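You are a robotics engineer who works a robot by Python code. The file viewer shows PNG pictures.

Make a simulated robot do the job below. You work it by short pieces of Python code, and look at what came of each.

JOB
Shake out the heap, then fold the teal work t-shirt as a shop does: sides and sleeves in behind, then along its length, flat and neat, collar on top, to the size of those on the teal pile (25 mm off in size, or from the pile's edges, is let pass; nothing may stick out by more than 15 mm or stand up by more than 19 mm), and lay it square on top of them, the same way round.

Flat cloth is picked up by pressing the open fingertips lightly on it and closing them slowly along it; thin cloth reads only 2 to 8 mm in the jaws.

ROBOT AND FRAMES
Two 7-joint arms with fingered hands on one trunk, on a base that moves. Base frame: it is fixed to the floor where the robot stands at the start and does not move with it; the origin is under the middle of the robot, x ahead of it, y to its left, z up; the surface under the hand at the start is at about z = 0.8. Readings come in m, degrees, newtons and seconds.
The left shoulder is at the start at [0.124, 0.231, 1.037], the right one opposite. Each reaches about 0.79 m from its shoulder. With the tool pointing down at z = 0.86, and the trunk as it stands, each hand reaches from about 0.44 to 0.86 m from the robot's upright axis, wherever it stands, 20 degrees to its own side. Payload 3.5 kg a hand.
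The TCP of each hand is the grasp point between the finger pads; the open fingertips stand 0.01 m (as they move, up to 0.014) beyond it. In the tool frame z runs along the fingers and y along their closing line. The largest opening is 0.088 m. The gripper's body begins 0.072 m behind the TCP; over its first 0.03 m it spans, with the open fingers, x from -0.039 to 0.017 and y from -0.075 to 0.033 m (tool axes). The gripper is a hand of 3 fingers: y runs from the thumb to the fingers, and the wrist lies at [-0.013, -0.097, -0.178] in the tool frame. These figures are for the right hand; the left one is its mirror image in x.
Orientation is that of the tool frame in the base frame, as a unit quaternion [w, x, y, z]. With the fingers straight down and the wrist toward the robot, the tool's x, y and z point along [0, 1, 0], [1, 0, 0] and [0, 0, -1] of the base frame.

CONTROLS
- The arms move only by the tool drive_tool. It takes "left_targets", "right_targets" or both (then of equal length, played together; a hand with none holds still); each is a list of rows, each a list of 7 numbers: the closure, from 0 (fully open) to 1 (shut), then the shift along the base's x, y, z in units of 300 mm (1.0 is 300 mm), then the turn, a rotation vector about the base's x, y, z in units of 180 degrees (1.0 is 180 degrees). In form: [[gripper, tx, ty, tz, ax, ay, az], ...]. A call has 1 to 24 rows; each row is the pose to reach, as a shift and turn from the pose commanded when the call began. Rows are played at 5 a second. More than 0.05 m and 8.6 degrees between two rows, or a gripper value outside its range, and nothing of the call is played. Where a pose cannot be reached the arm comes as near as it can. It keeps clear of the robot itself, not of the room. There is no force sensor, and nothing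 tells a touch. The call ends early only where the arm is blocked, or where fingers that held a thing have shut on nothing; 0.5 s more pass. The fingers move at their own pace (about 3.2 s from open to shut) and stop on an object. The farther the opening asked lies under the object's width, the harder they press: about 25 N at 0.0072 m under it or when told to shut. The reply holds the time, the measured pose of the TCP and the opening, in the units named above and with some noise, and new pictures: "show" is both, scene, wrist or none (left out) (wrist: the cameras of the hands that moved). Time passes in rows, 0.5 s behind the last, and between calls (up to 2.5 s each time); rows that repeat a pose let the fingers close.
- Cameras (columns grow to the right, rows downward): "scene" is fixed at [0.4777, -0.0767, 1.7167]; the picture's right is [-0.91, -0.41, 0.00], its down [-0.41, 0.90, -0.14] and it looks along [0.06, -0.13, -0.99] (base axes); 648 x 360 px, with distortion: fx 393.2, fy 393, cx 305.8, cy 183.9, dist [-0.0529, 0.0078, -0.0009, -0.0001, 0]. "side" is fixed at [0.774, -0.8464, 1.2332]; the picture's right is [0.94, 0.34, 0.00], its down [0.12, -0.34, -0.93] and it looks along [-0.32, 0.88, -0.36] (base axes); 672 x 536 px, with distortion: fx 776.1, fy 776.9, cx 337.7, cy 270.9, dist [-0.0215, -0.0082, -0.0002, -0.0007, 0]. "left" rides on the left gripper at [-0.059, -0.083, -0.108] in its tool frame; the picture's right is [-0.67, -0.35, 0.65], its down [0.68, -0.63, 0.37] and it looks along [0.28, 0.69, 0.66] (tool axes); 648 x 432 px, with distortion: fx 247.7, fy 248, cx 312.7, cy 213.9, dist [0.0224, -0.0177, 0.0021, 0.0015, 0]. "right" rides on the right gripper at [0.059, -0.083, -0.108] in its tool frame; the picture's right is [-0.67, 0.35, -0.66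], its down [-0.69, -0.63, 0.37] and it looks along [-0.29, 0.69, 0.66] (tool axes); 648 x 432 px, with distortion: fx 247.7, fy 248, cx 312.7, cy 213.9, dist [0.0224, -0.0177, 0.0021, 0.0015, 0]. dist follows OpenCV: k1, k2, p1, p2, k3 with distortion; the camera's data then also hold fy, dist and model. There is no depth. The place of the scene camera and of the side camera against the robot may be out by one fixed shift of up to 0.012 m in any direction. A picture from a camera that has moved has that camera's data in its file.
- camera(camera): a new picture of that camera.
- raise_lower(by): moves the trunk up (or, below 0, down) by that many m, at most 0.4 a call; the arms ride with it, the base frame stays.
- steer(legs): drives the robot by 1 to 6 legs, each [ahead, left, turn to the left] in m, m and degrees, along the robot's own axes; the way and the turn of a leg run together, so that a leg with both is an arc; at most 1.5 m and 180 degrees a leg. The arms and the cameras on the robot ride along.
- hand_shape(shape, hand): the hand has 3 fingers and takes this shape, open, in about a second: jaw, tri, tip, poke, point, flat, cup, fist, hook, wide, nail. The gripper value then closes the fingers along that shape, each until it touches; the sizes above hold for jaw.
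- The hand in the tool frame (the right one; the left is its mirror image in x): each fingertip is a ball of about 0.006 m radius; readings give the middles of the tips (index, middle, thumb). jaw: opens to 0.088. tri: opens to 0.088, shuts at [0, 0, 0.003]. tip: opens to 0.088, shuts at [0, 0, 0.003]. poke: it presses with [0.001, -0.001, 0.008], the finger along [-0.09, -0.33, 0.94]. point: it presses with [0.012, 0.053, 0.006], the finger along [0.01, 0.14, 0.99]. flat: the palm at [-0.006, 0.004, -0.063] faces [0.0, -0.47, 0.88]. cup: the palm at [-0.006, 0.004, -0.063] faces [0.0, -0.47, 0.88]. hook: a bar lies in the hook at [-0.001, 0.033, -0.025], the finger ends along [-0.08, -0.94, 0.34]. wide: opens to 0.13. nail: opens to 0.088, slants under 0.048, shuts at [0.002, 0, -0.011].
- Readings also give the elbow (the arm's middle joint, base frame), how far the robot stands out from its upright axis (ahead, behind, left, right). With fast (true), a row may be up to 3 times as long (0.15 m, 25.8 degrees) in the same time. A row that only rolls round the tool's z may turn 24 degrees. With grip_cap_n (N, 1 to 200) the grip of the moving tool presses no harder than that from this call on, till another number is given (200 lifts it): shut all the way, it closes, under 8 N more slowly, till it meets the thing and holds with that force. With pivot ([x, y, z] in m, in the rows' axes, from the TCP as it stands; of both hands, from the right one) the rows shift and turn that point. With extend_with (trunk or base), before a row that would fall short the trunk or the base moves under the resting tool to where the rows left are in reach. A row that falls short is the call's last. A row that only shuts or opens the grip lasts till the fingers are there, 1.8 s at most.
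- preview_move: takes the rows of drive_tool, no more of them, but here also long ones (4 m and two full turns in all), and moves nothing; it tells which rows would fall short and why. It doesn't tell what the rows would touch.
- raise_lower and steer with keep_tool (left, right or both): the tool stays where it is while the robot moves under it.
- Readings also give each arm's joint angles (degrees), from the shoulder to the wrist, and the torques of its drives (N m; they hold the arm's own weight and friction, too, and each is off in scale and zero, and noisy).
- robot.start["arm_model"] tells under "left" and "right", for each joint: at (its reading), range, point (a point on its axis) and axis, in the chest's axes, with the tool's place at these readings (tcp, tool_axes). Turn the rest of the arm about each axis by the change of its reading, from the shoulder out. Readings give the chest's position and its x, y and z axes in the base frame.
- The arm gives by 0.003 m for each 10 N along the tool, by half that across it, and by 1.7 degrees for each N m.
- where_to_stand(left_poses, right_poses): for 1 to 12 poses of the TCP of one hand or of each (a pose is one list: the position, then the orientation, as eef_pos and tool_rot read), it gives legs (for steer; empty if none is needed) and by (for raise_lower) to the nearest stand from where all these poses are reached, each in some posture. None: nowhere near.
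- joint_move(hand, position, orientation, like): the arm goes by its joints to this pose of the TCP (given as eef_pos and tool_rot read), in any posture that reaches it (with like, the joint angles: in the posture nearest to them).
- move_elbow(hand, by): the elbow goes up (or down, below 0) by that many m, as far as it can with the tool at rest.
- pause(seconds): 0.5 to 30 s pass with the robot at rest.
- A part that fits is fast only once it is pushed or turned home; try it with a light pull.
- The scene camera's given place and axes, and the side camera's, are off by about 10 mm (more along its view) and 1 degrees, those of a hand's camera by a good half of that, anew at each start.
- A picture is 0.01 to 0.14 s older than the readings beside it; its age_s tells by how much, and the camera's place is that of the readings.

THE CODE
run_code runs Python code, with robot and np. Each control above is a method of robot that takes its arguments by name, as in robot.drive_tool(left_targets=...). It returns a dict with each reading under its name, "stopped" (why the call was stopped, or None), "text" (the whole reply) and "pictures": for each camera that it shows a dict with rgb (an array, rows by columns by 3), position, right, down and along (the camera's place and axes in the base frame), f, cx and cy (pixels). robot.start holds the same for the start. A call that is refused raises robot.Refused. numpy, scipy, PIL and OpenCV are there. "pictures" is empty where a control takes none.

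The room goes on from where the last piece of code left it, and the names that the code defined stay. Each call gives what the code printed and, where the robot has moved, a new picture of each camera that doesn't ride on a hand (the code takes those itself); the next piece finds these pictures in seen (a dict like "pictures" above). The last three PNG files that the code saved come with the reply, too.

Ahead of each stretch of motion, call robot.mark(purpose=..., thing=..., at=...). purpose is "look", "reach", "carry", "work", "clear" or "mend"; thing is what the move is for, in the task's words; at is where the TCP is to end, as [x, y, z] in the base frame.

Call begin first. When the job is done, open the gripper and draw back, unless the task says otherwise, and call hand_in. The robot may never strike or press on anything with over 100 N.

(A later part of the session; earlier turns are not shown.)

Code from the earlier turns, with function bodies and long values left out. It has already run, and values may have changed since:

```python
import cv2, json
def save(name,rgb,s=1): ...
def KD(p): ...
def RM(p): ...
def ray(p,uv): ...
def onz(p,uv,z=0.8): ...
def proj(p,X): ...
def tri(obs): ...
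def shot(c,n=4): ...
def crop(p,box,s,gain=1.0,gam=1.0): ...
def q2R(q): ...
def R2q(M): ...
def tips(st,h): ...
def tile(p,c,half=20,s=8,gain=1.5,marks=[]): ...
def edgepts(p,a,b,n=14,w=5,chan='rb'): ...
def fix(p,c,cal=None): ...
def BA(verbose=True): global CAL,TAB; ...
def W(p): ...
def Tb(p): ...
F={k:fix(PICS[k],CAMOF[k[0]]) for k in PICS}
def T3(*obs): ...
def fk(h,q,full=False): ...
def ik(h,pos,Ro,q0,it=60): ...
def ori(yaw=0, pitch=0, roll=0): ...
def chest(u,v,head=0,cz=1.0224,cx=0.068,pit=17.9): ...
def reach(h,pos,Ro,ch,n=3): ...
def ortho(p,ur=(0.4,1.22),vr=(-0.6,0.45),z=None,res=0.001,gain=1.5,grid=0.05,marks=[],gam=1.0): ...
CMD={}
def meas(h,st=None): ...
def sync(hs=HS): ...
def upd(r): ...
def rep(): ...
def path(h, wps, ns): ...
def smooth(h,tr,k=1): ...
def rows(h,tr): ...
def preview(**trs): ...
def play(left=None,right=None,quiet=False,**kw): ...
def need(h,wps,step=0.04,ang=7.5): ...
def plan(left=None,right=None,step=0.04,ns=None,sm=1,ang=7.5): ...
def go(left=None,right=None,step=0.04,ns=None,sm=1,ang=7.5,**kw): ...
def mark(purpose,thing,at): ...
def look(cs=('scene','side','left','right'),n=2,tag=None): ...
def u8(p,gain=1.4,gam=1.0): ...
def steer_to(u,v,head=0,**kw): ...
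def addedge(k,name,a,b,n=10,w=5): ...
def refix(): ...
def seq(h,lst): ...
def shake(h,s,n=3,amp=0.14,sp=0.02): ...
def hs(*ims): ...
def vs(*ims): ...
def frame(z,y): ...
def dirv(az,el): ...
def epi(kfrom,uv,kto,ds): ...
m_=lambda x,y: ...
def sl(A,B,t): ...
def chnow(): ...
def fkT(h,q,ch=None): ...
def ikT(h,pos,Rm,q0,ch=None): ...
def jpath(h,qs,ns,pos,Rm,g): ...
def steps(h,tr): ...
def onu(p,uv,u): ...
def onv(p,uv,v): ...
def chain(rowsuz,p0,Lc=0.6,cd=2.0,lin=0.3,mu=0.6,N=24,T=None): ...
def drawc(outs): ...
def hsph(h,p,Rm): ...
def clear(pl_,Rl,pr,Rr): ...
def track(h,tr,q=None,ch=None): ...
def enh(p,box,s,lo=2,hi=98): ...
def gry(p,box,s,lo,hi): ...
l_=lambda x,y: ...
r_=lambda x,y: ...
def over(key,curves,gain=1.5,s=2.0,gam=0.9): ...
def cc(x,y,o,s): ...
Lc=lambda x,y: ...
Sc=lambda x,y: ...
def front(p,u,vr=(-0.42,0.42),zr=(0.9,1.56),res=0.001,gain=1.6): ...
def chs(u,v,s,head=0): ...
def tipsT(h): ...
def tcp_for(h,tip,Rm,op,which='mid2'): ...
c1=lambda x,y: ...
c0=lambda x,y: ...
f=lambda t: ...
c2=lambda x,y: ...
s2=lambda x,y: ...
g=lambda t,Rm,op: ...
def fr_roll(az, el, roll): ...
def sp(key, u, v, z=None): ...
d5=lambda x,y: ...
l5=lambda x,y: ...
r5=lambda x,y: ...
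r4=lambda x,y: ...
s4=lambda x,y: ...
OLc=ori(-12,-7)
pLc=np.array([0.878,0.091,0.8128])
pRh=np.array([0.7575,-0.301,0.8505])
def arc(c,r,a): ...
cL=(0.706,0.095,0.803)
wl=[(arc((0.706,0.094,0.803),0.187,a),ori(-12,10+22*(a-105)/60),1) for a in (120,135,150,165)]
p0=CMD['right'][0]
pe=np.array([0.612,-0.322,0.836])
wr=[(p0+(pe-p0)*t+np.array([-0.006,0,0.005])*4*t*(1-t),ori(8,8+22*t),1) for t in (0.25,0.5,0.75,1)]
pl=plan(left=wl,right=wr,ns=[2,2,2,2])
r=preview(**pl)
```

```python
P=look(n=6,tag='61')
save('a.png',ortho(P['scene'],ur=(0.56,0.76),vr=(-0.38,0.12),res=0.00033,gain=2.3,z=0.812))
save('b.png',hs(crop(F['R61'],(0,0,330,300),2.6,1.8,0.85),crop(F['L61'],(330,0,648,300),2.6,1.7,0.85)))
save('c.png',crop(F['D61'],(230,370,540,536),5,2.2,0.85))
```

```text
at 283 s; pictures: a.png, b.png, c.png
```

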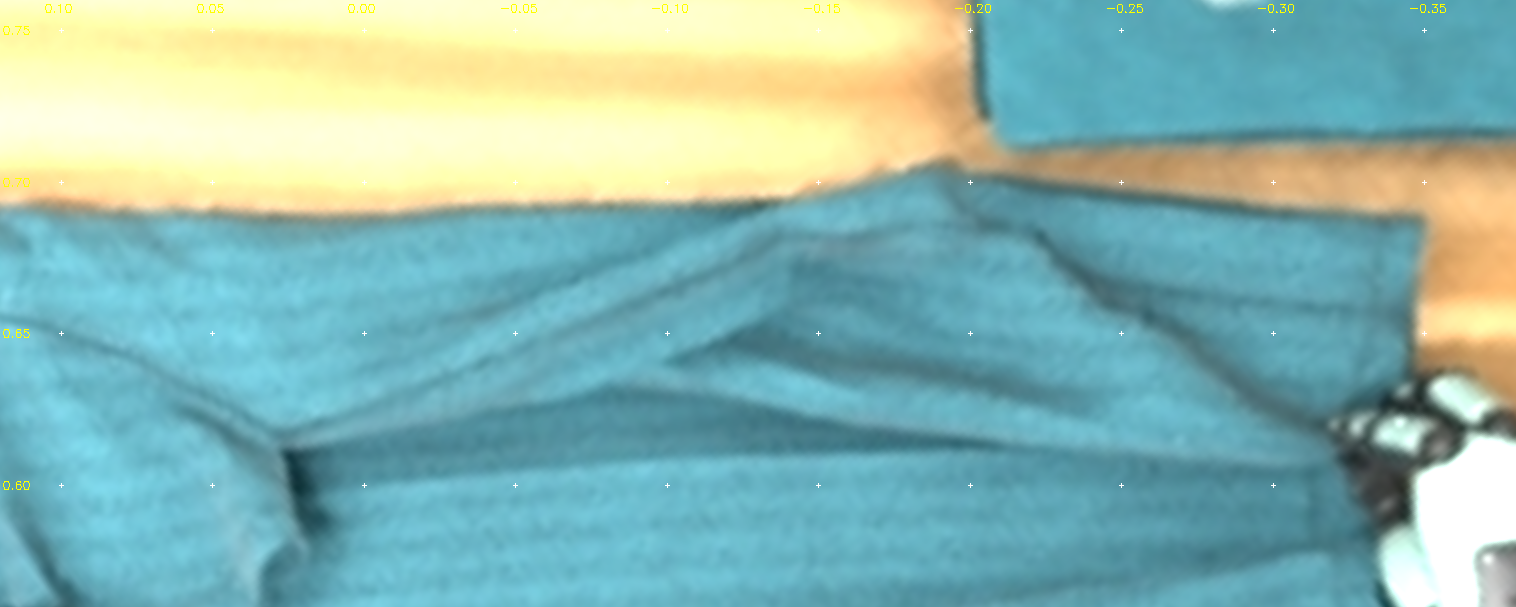

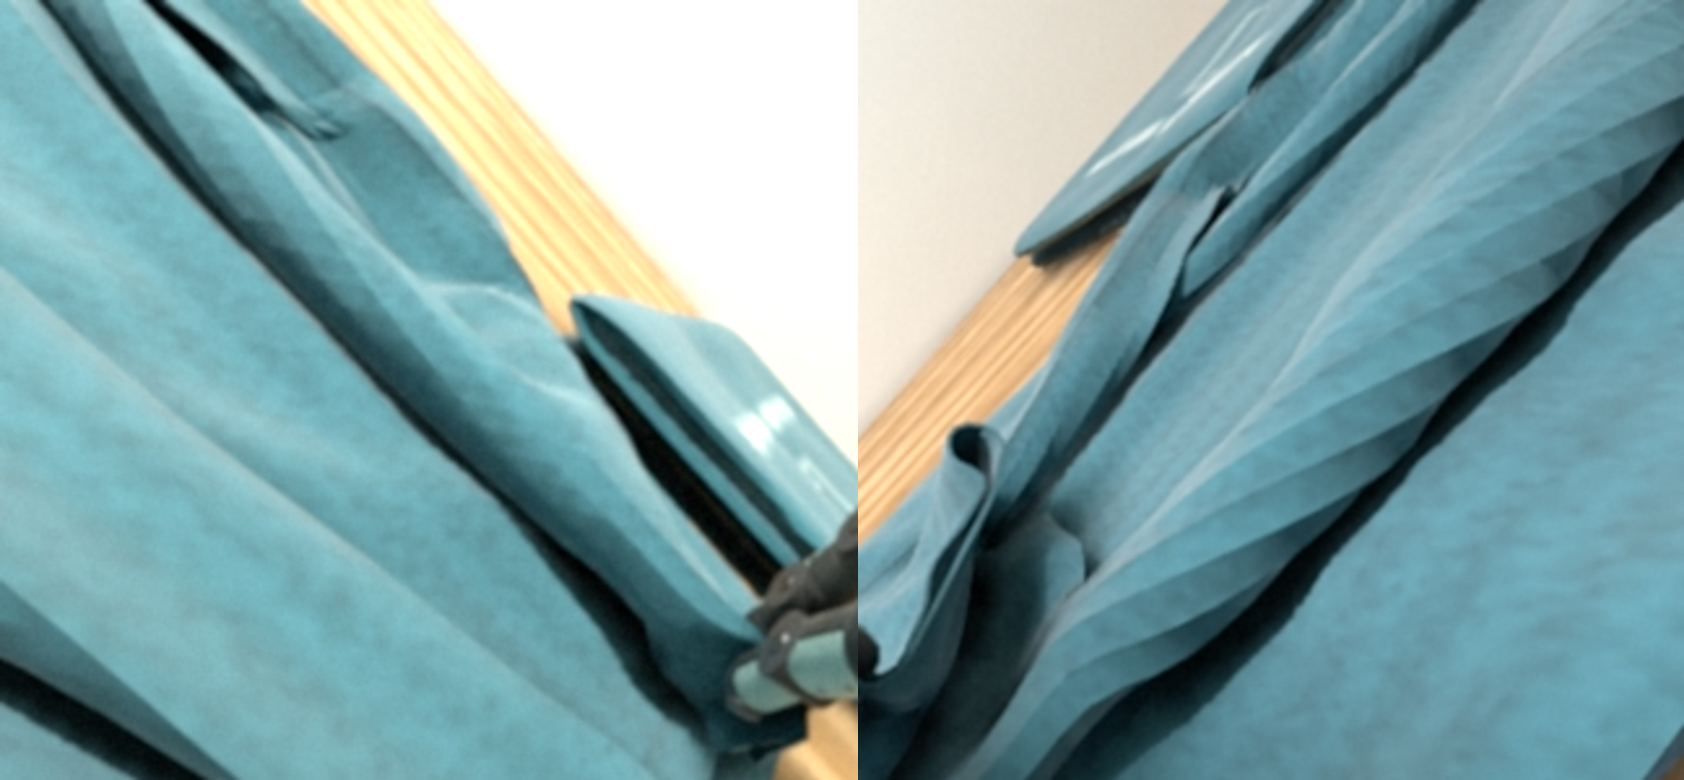

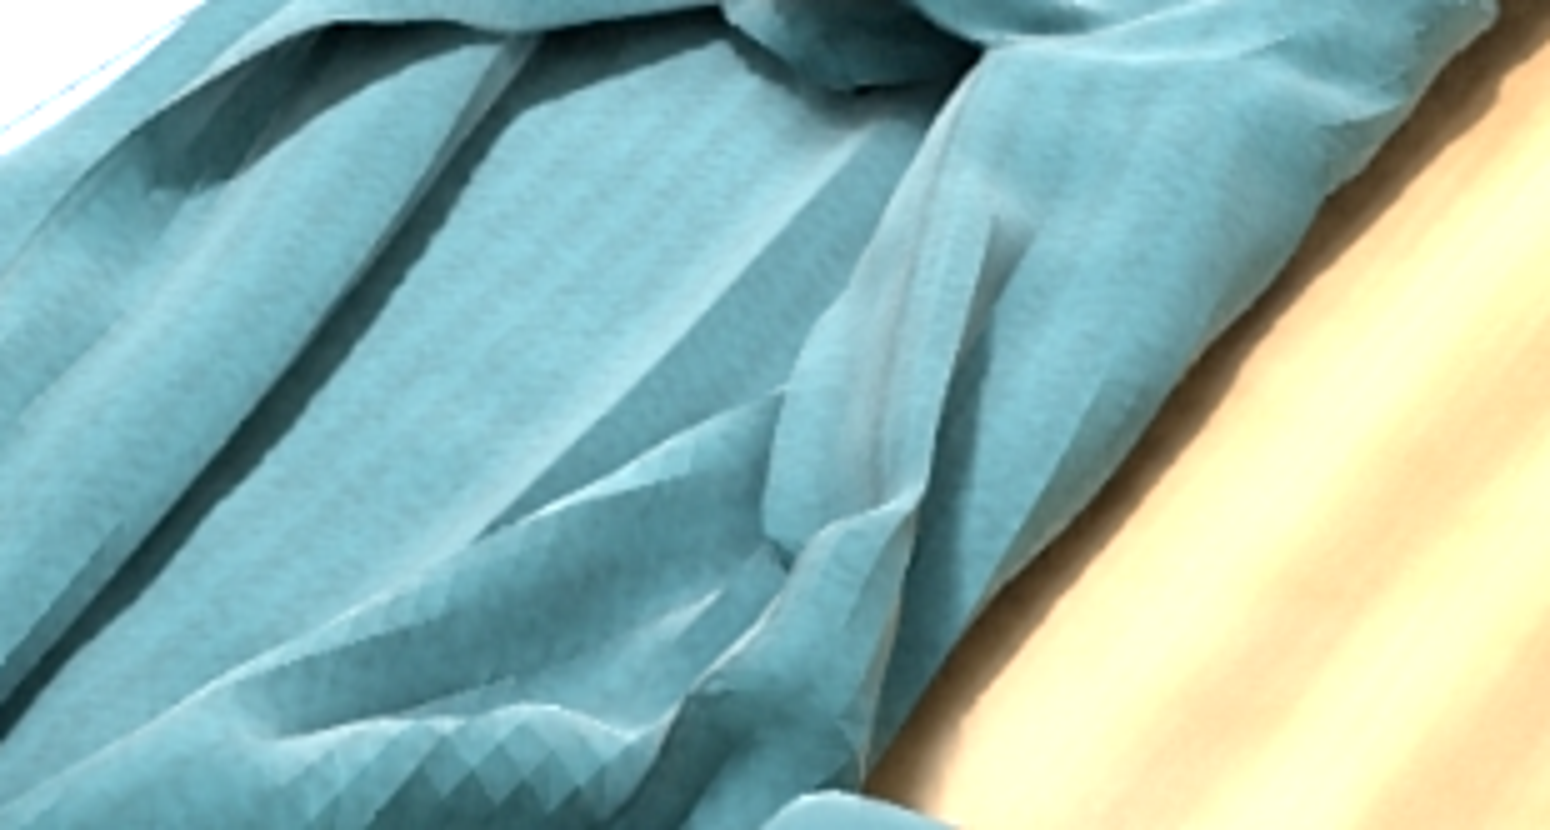

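```python
d6=lambda x,y:('D61',cc(x,y,(230,370),5))
def along(key,uv,key2,zs):
    X=Tb(np.array([onz(F[key],[uv],z)[0] for z in zs]));return X
for nm,o in (('kink',d6(920,490)),('kink2',d6(692,688)),('k3',d6(862,760)),('armpit',d6(985,50)),('in ridge',d6(560,505)),('in r2',d6(520,710)),('near ridge',d6(300,270)),('near r2',d6(110,135))):
    print(nm,[x.round(3).tolist() for x in along(o[0],o[1],None,(0.81,0.82,0.83,0.84))])
a=ortho(F['S61'],ur=(0.42,0.76),vr=(-0.38,0.12),res=0.0004,gain=2.3,z=0.825)
b=ortho(F['D61'],ur=(0.42,0.76),vr=(-0.38,0.12),res=0.0004,gain=2.3,z=0.825)
save('a.png',a);save('b.png',b)
save('c.png',ortho(F['R61'],ur=(0.42,0.76),vr=(-0.38,0.12),res=0.0004,gain=1.8,z=0.825))
```

```text
kink [[0.673, -0.101, 0.81], [0.679, -0.114, 0.82], [0.686, -0.126, 0.83], [0.693, -0.139, 0.84]]
kink2 [[0.668, -0.172, 0.81], [0.675, -0.184, 0.82], [0.681, -0.195, 0.83], [0.688, -0.206, 0.84]]
k3 [[0.701, -0.173, 0.81], [0.707, -0.184, 0.82], [0.713, -0.195, 0.83], [0.72, -0.206, 0.84]]
armpit [[0.604, 0.054, 0.81], [0.612, 0.038, 0.82], [0.621, 0.022, 0.83], [0.629, 0.005, 0.84]]
in ridge [[0.62, -0.141, 0.81], [0.628, -0.153, 0.82], [0.636, -0.164, 0.83], [0.643, -0.176, 0.84]]
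in r2 [[0.646, -0.193, 0.81], [0.654, -0.204, 0.82], [0.661, -0.214, 0.83], [0.668, -0.225, 0.84]]
near ridge [[0.531, -0.103, 0.81], [0.541, -0.115, 0.82], [0.551, -0.128, 0.83], [0.561, -0.141, 0.84]]
near r2 [[0.463, -0.082, 0.81], [0.475, -0.095, 0.82], [0.486, -0.108, 0.83], [0.498, -0.121, 0.84]]
at 283 s; pictures: a.png, b.png, c.png
```

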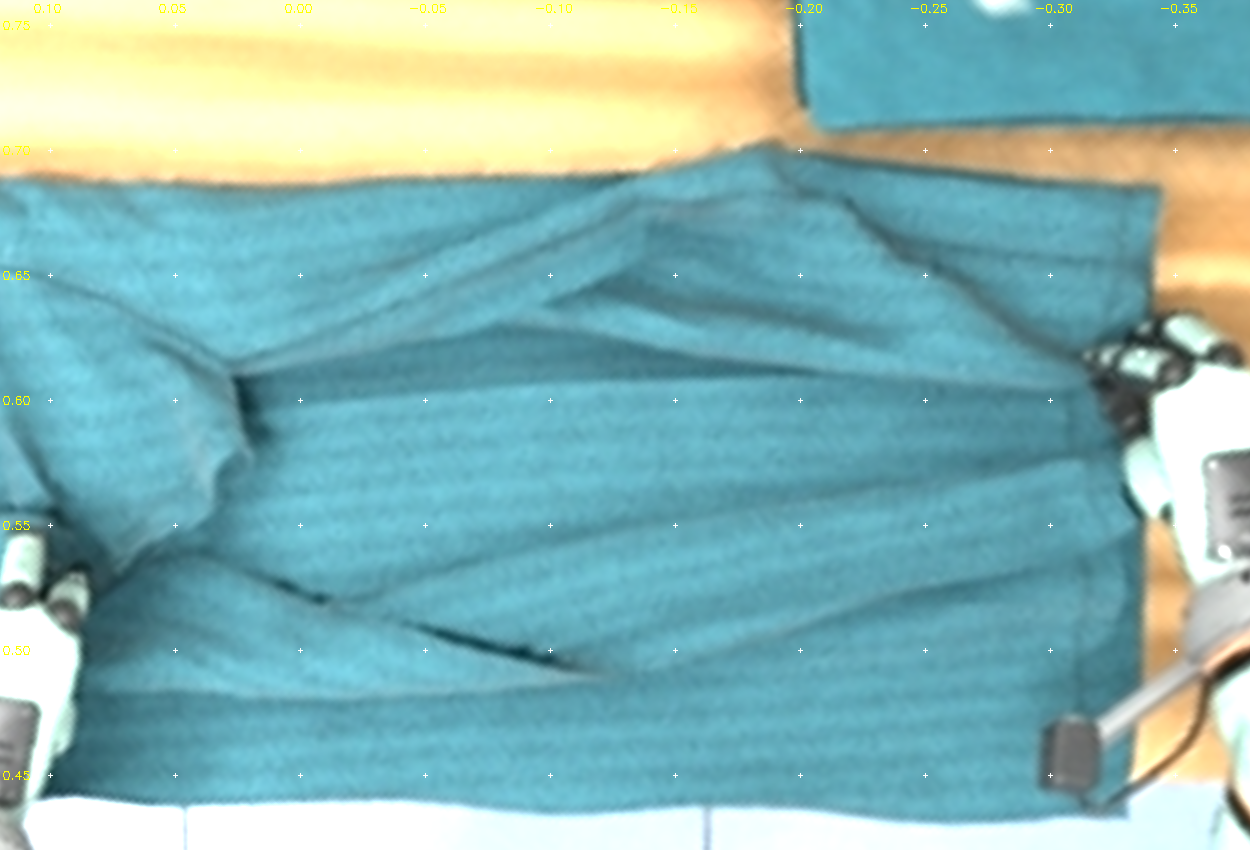

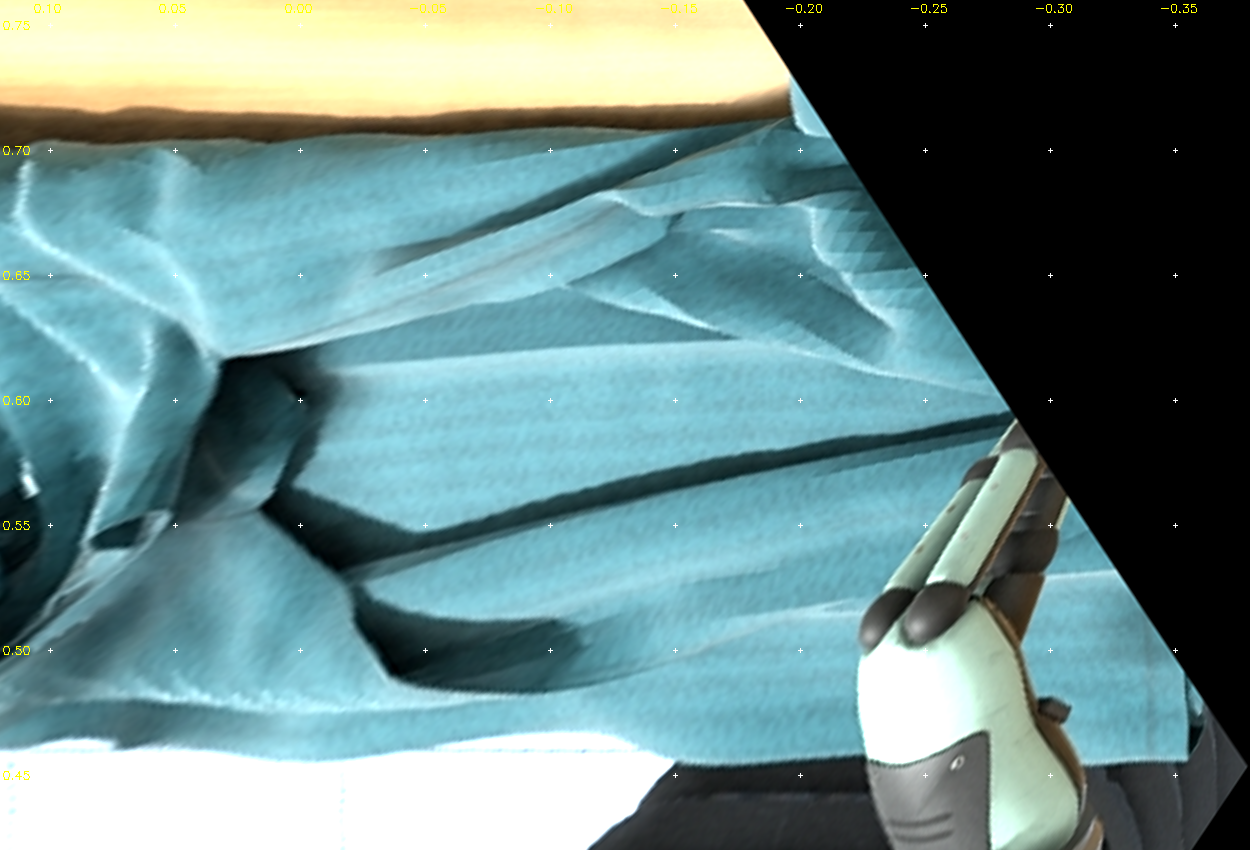

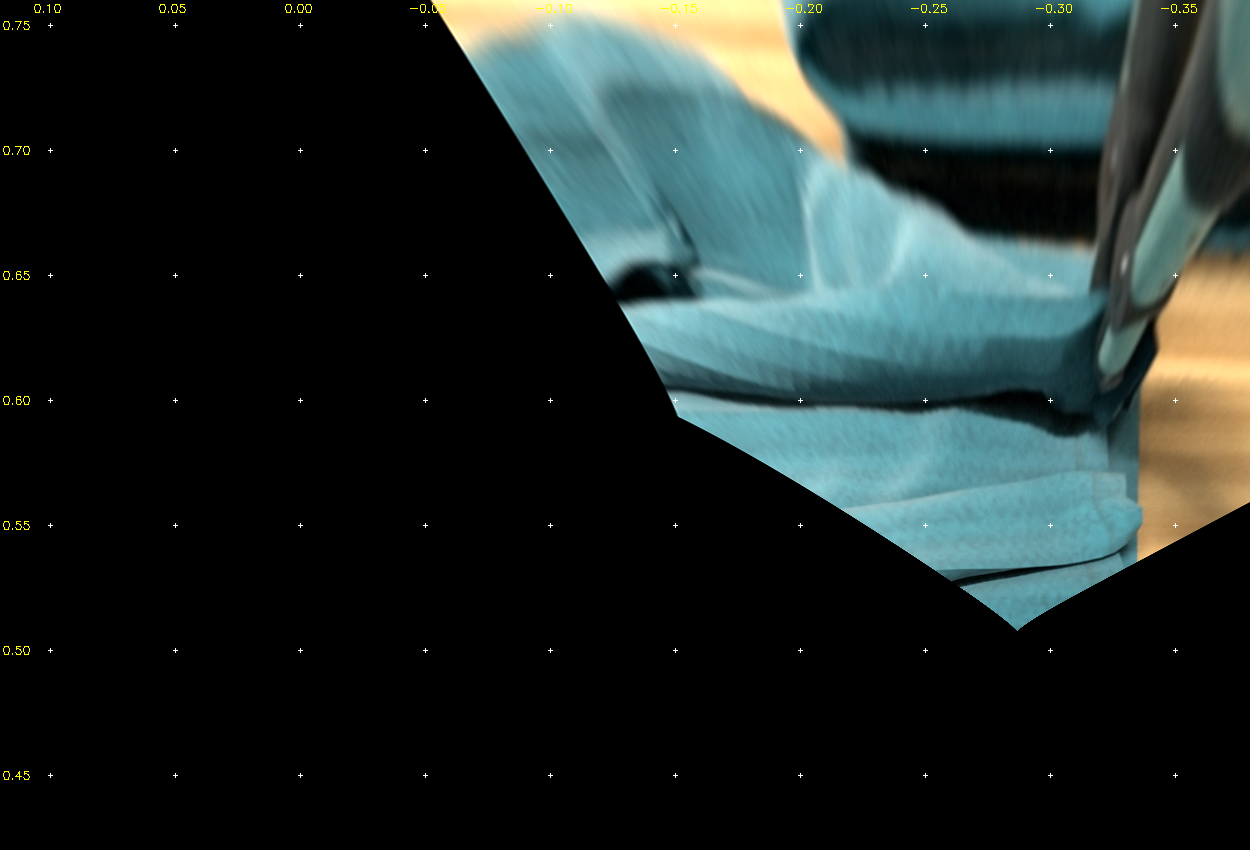

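```python
mark('mend','teal work t-shirt',(0.555,0.10,0.84))
c1_=(0.700,0.097,0.803)
wl=[(arc(c1_,0.190,145),ori(-15,26),1),(arc(c1_,0.195,120),ori(-18,20),1),(arc(c1_,0.195,95),ori(-18,14),1),(arc((0.708,0.10,0.803),0.186,72),ori(-18,10),1),(arc((0.716,0.104,0.803),0.176,55),ori(-18,10),1)]
wr=[((0.625,-0.32,0.862),ori(8,24),1),((0.655,-0.317,0.882),ori(8,16),1),((0.695,-0.315,0.888),ori(8,8),1),((0.735,-0.315,0.878),ori(8,2),1),((0.755,-0.315,0.860),ori(8,-2),1)]
pl=plan(left=wl,right=wr,ns=[2,3,3,2,2])
r=preview(**pl)
if 'every row' in r['text']:
    play(**pl)
    P=look(n=2,tag='62')
    save('a.png',hs(u8(P['left'],1.6,0.85),u8(P['right'],1.6,0.85)),1.3)
    save('b.png',ortho(P['scene'],ur=(0.38,0.85),vr=(-0.45,0.40),res=0.0006,gain=1.9,z=0.805))
    save('c.png',u8(P['side'],2.2,0.85),2)
```

```text
every row is in reach
left fingertips at the last pose, as now bent (base frame): [[0.814, -0.097, 0.946], [0.825, -0.086, 0.945], [0.816, -0.087, 0.945]]
right fingertips at the last pose, as now bent (base frame): [[0.661, -0.48, 0.857], [0.656, -0.494, 0.857], [0.65, -0.484, 0.857]]
t 286.5 stopped None base [ 0.0251 -0.035 ] -0.2 chest [ 0.0913 -0.0377  1.0274] 17.6 [-0.116, 0.339]
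left [0.8164 0.1046 0.9471] err mm [-0.5  0.6 -0.1] deg 0.3 open 0.0 q [90.3, 22.4, -3.2, 52.3, 53.9, -90.2, 24.3] elb [0.45 0.21 0.98]
right [ 0.7544 -0.3149  0.8603] err mm [-0.6  0.1  0.3] deg 0.2 open 0.0 q [84.3, 57.2, -48.2, 68.7, 89.3, -79.0, 42.8] elb [ 0.4  -0.44  1.  ]
at 287 s; pictures: scene, side, a.png, b.png, c.png
```

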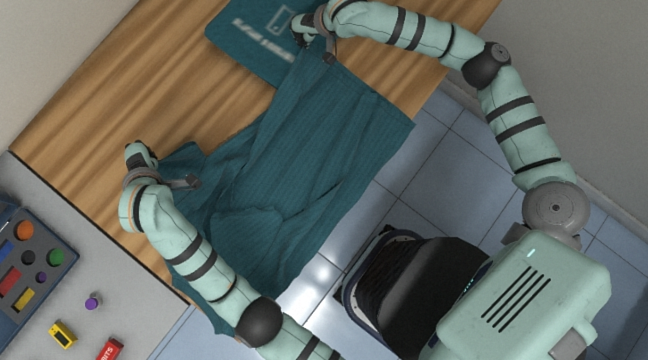

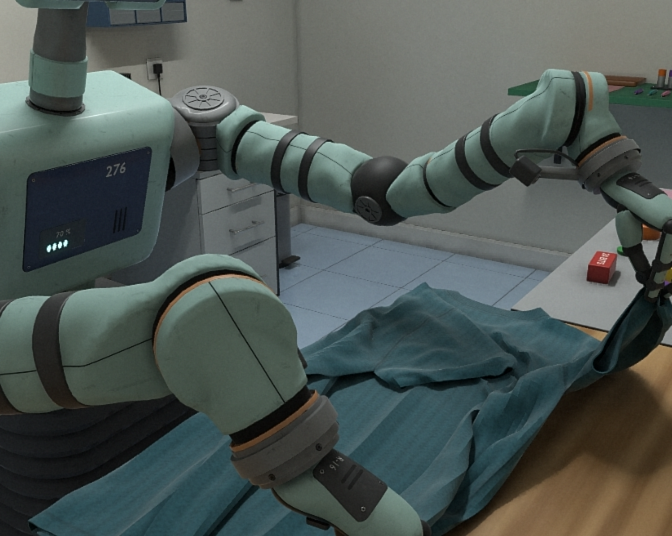

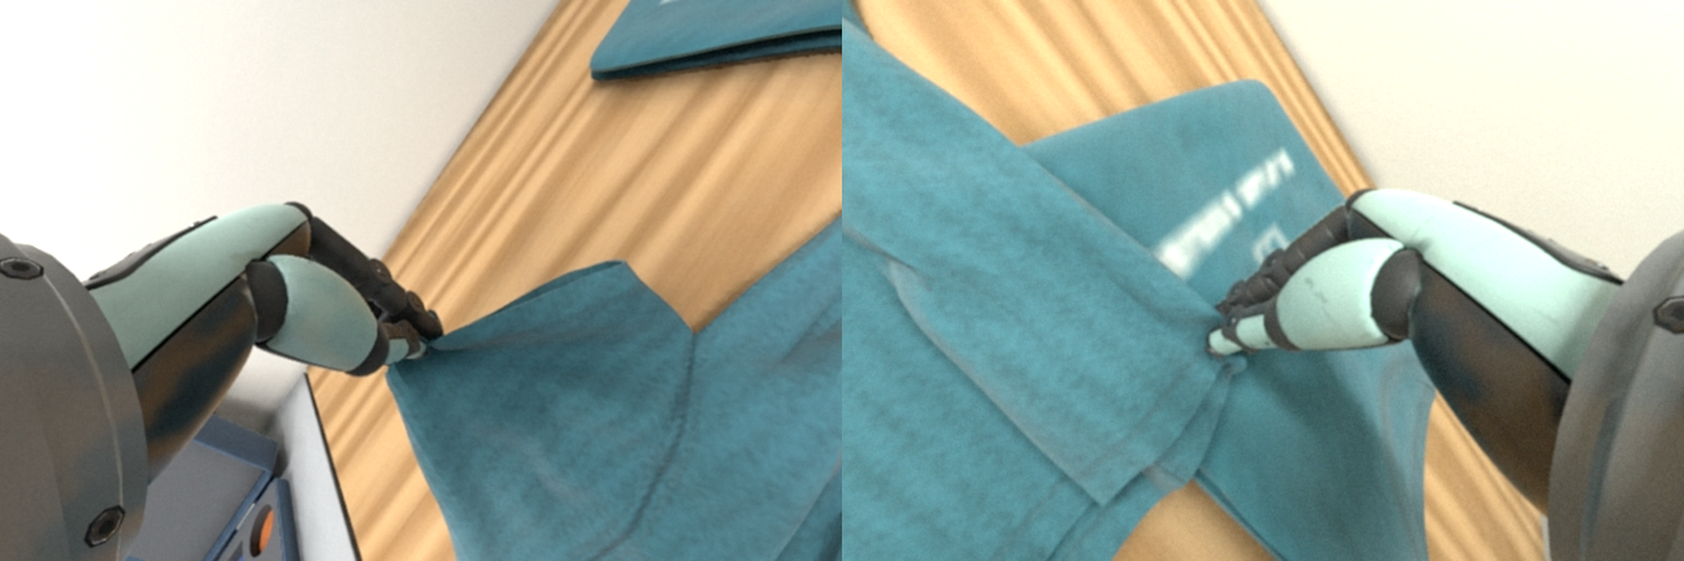

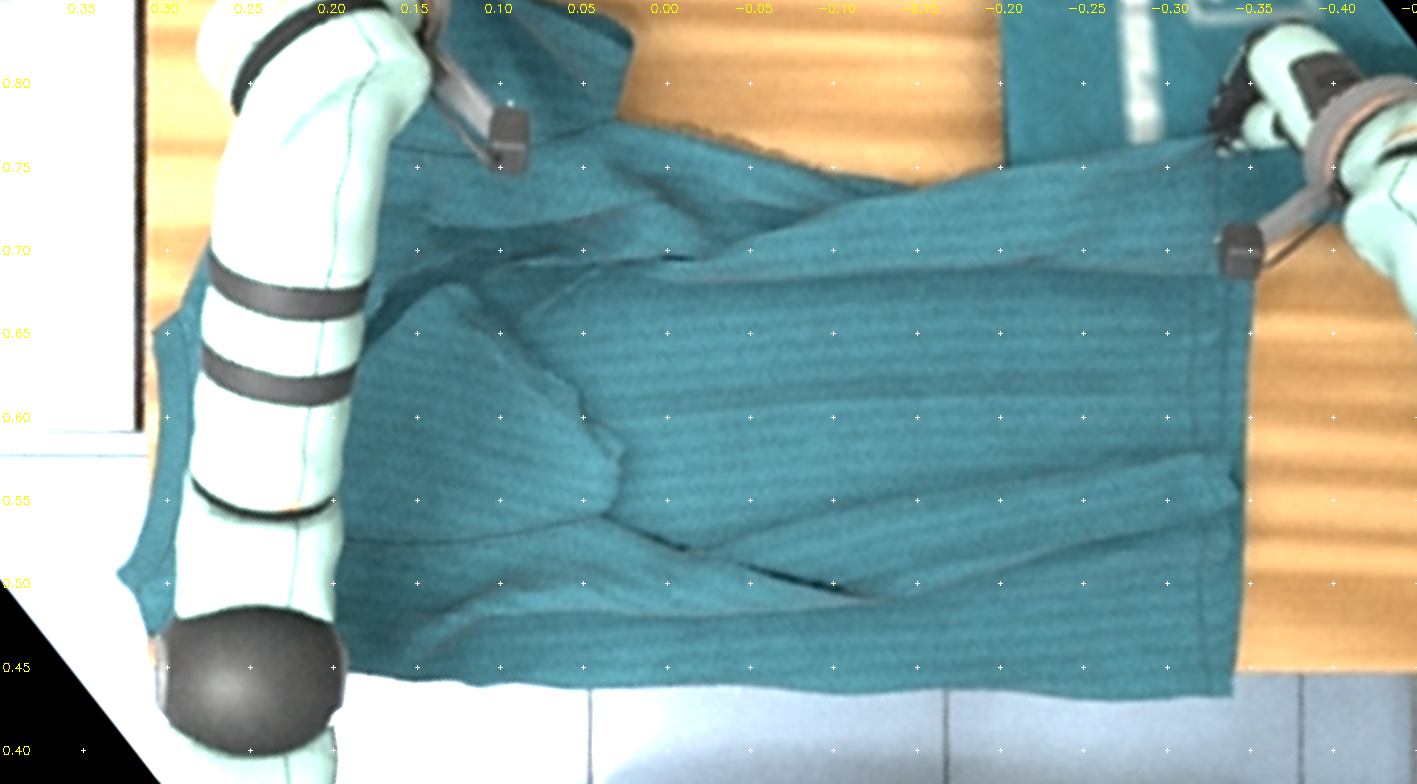

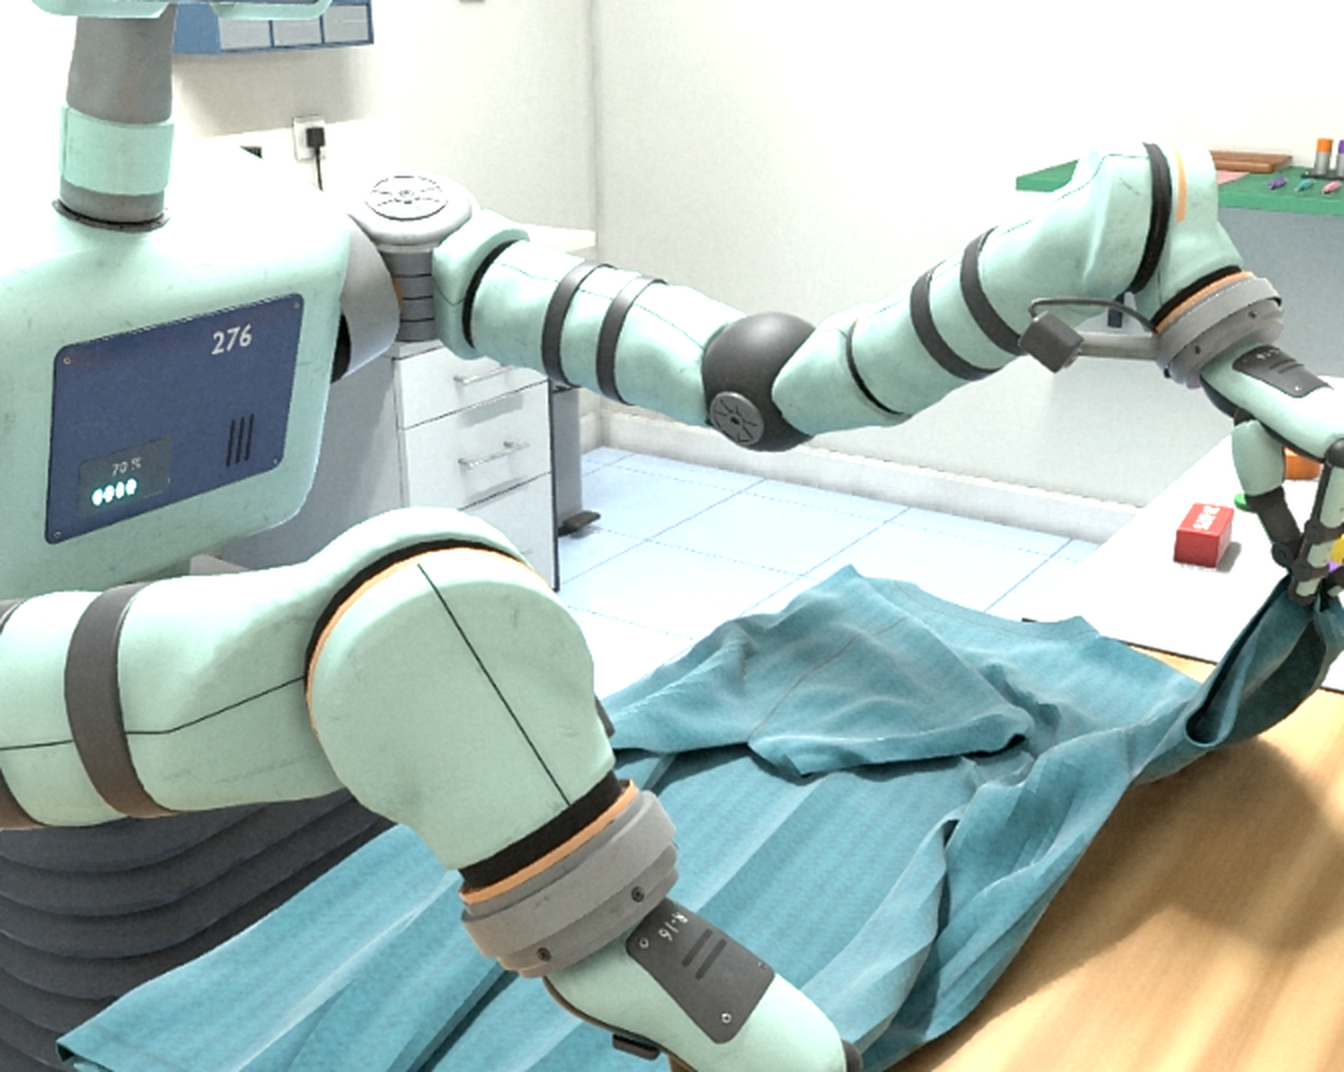

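```python
rep()
```

```text
t 286.5 stopped None base [ 0.0251 -0.035 ] -0.2 chest [ 0.0913 -0.0377  1.0274] 17.6 [-0.116, 0.339]
left [0.8164 0.1046 0.9471] err mm [-0.5  0.6 -0.1] deg 0.3 open 0.0 q [90.3, 22.4, -3.2, 52.3, 53.9, -90.2, 24.3] elb [0.45 0.21 0.98]
right [ 0.7544 -0.3149  0.8603] err mm [-0.6  0.1  0.3] deg 0.2 open 0.0 q [84.3, 57.2, -48.2, 68.7, 89.3, -79.0, 42.8] elb [ 0.4  -0.44  1.  ]
at 287 s; pictures: none, as the robot has not moved
```

```python
o=look(tag='63',n=3)
save('a.png',ortho(F['S63'],(0.35,1.05),(-0.6,0.45),res=0.001,gain=1.6))
save('b.png',crop(F['D63'],(0,60,672,500),1.8,1.4,0.9))
save('c.png',hs(u8(F['L63'],1.3,0.9),u8(F['R63'],1.3,0.9)))
```

```text
at 287 s; pictures: a.png, b.png, c.png
```

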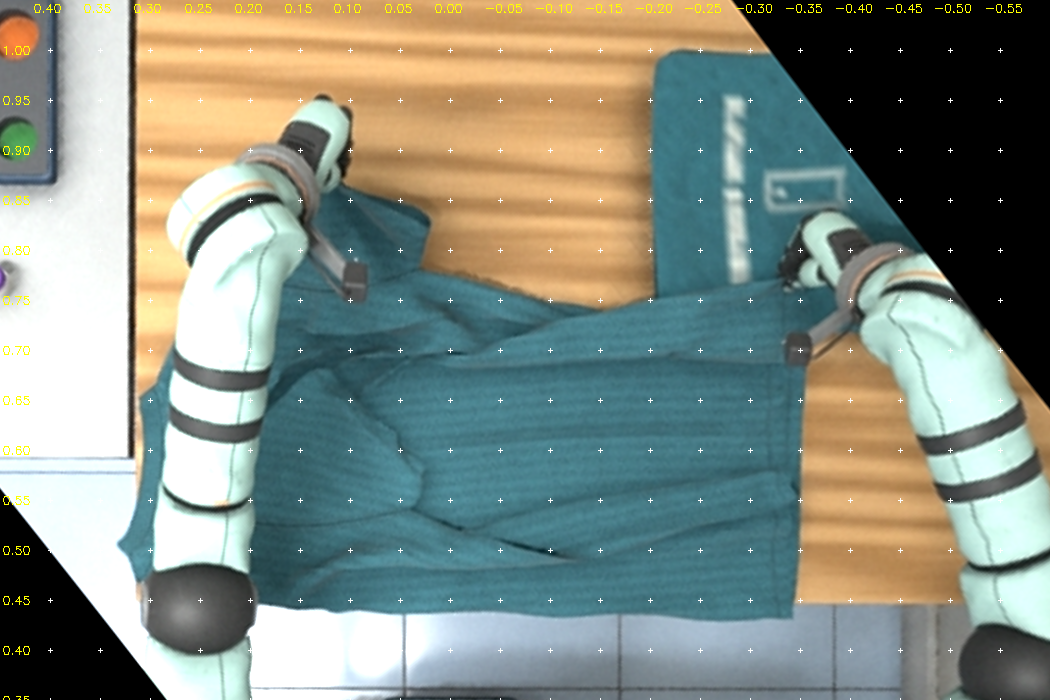

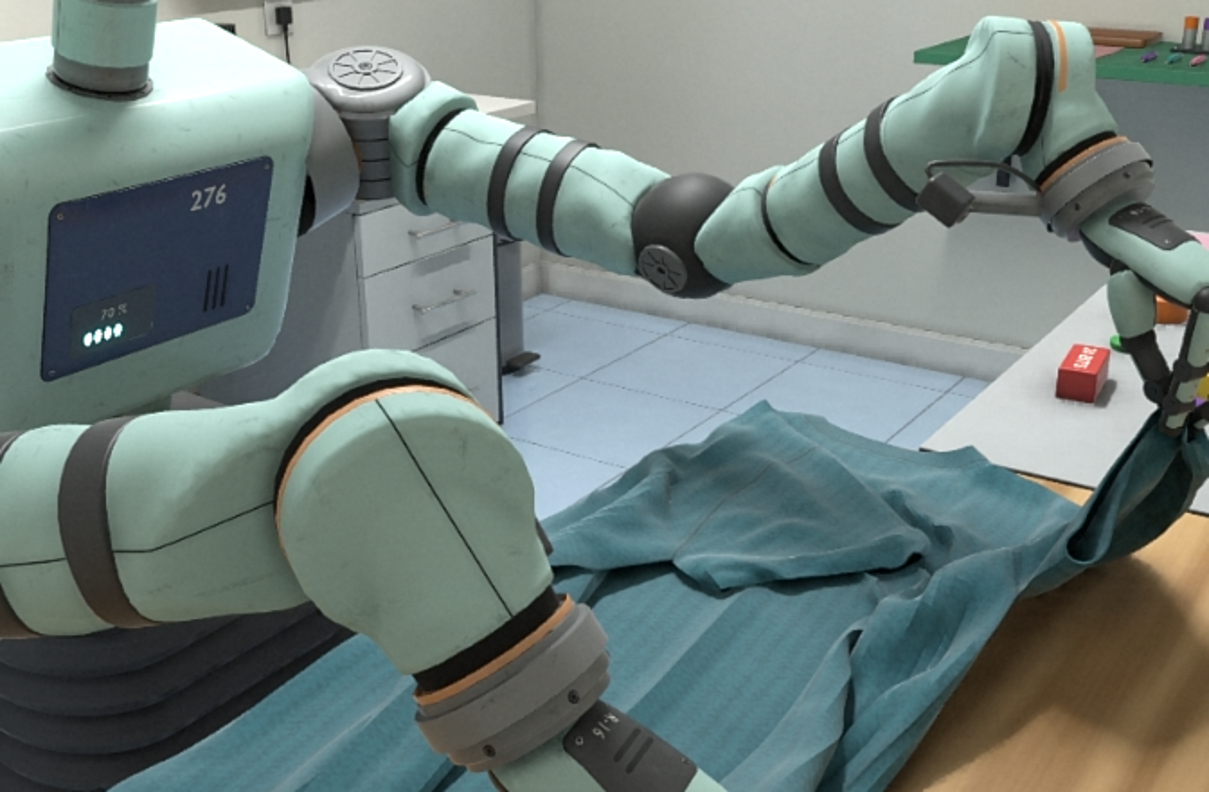

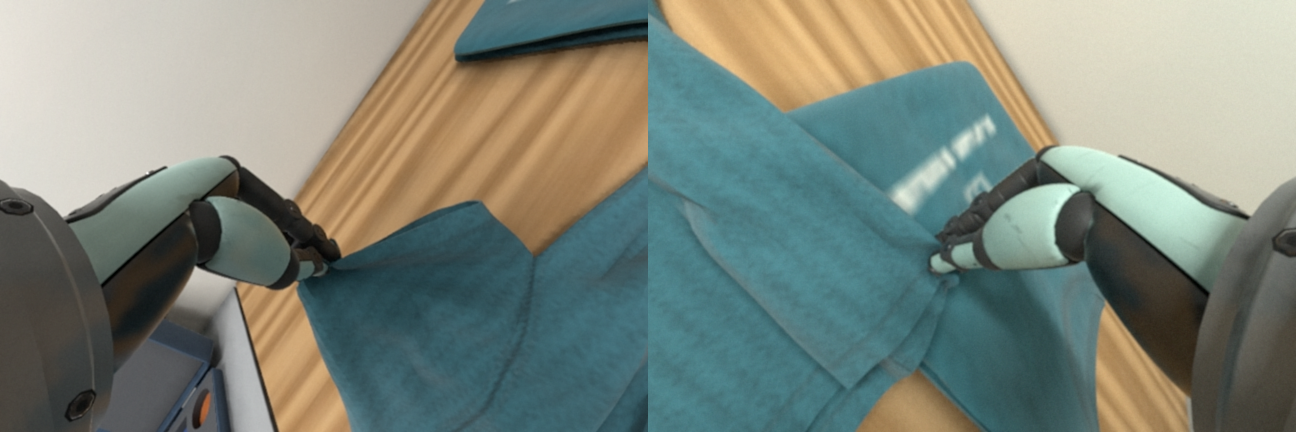

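```python
save('a.png',crop(F['R63'],(0,100,420,432),3,1.5,0.9))
save('b.png',crop(F['D63'],(250,240,672,536),3,1.6,0.9))
save('c.png',ortho(F['S63'],(0.40,0.90),(-0.42,0.36),res=0.0006,gain=2.2,z=0.805))
```

```text
at 287 s; pictures: a.png, b.png, c.png
```

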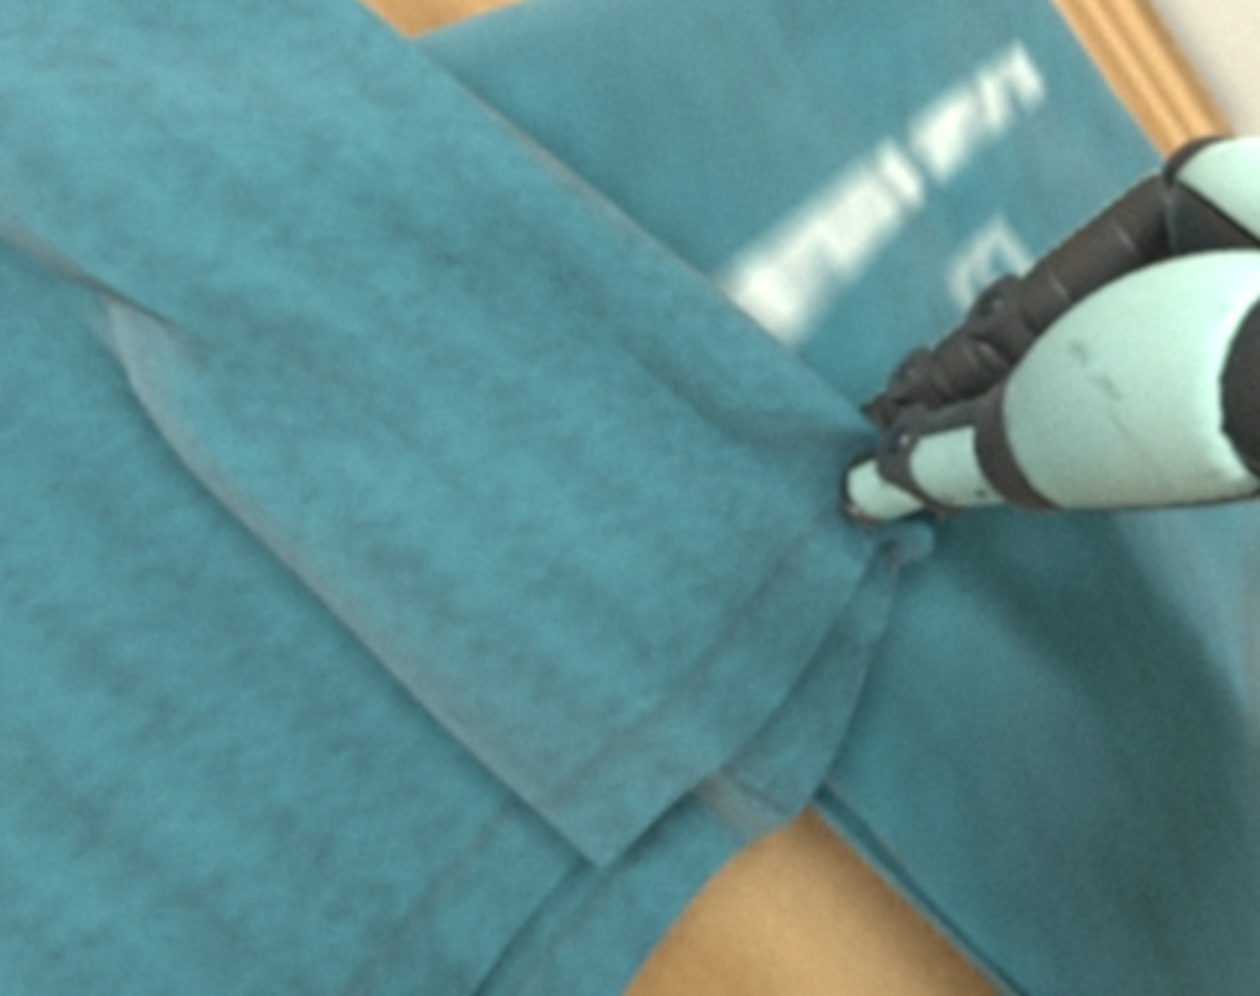

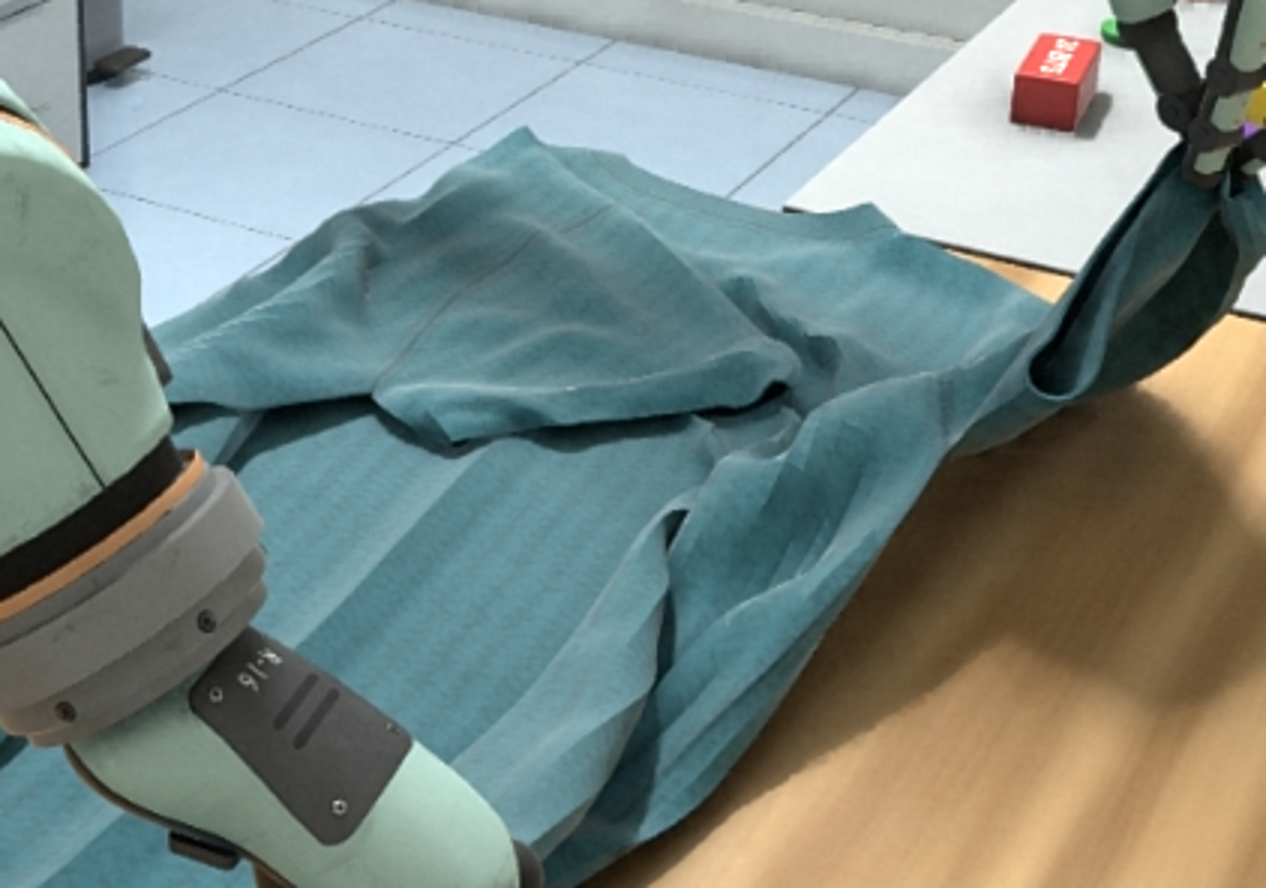

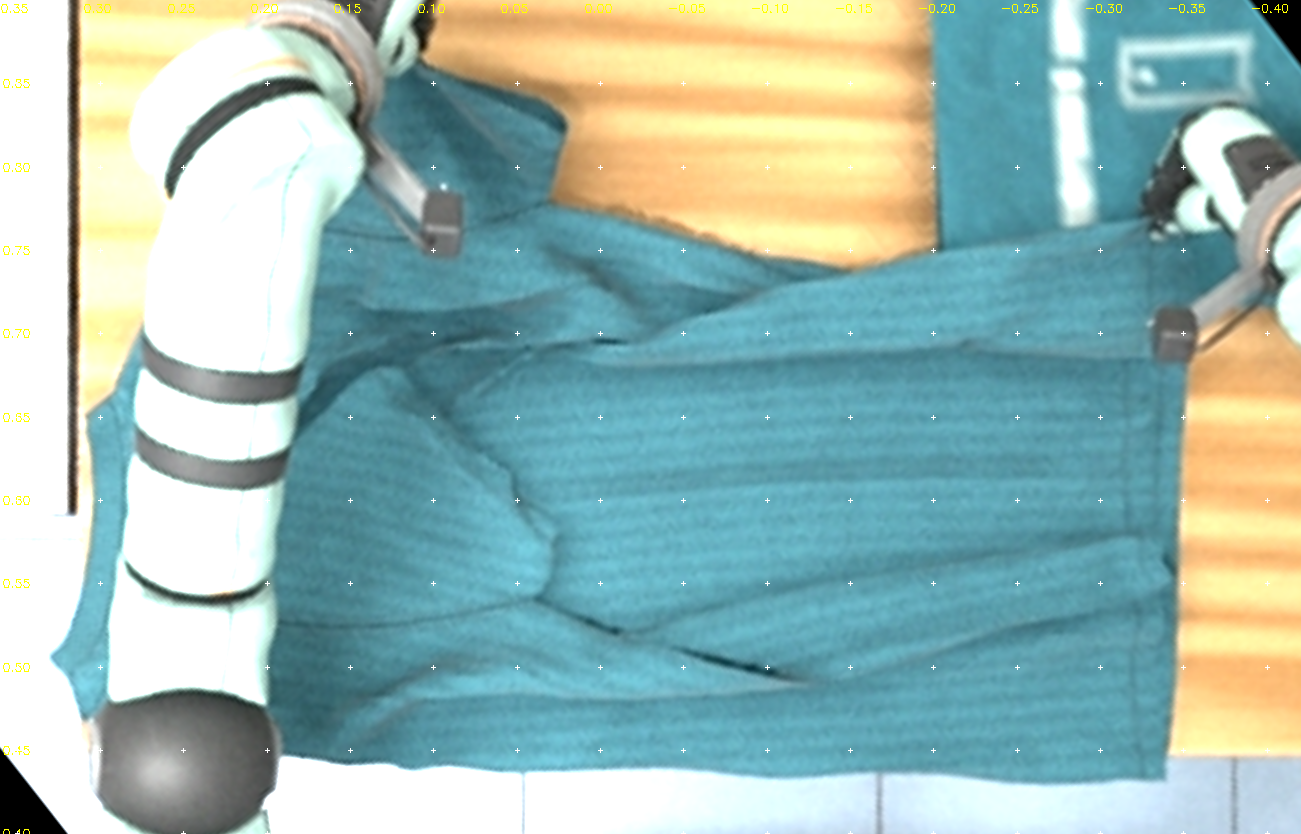

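```python
ks=[k for k in F if k.startswith('S')];print(ks)
sel=[k for k in ks if k[1:].isdigit() and int(k[1:])>=40]
ims=[]
for k in sel:
    a=ortho(F[k],(0.3,1.0),(-0.45,0.40),res=0.0028,gain=2.0,grid=0,z=0.80).copy();cv2.putText(a,k,(4,16),0,0.6,(255,0,0),2);ims.append(a)
while len(ims)%5: ims.append(ims[0]*0)
save('a.png',np.vstack([np.hstack(ims[i:i+5]) for i in range(0,len(ims),5)]))
```

```text
['S0', 'S1', 'S2', 'S3', 'S4', 'S5', 'S6', 'S7', 'S8', 'S9', 'S10', 'S11', 'S12', 'S13', 'S14', 'S15', 'S16', 'S17', 'S18', 'S21', 'S22', 'S33', 'S34', 'S35', 'S36', 'S37', 'S38', 'S39', 'S40', 'S41', 'S42', 'S43', 'S44', 'S45', 'S46', 'S47', 'S48', 'S49', 'S50', 'S51', 'S52', 'S53', 'S54', 'S55', 'S56', 'S57', 'S58', 'S59', 'S60', 'S61', 'S62', 'S63']
at 287 s; pictures: a.png
```

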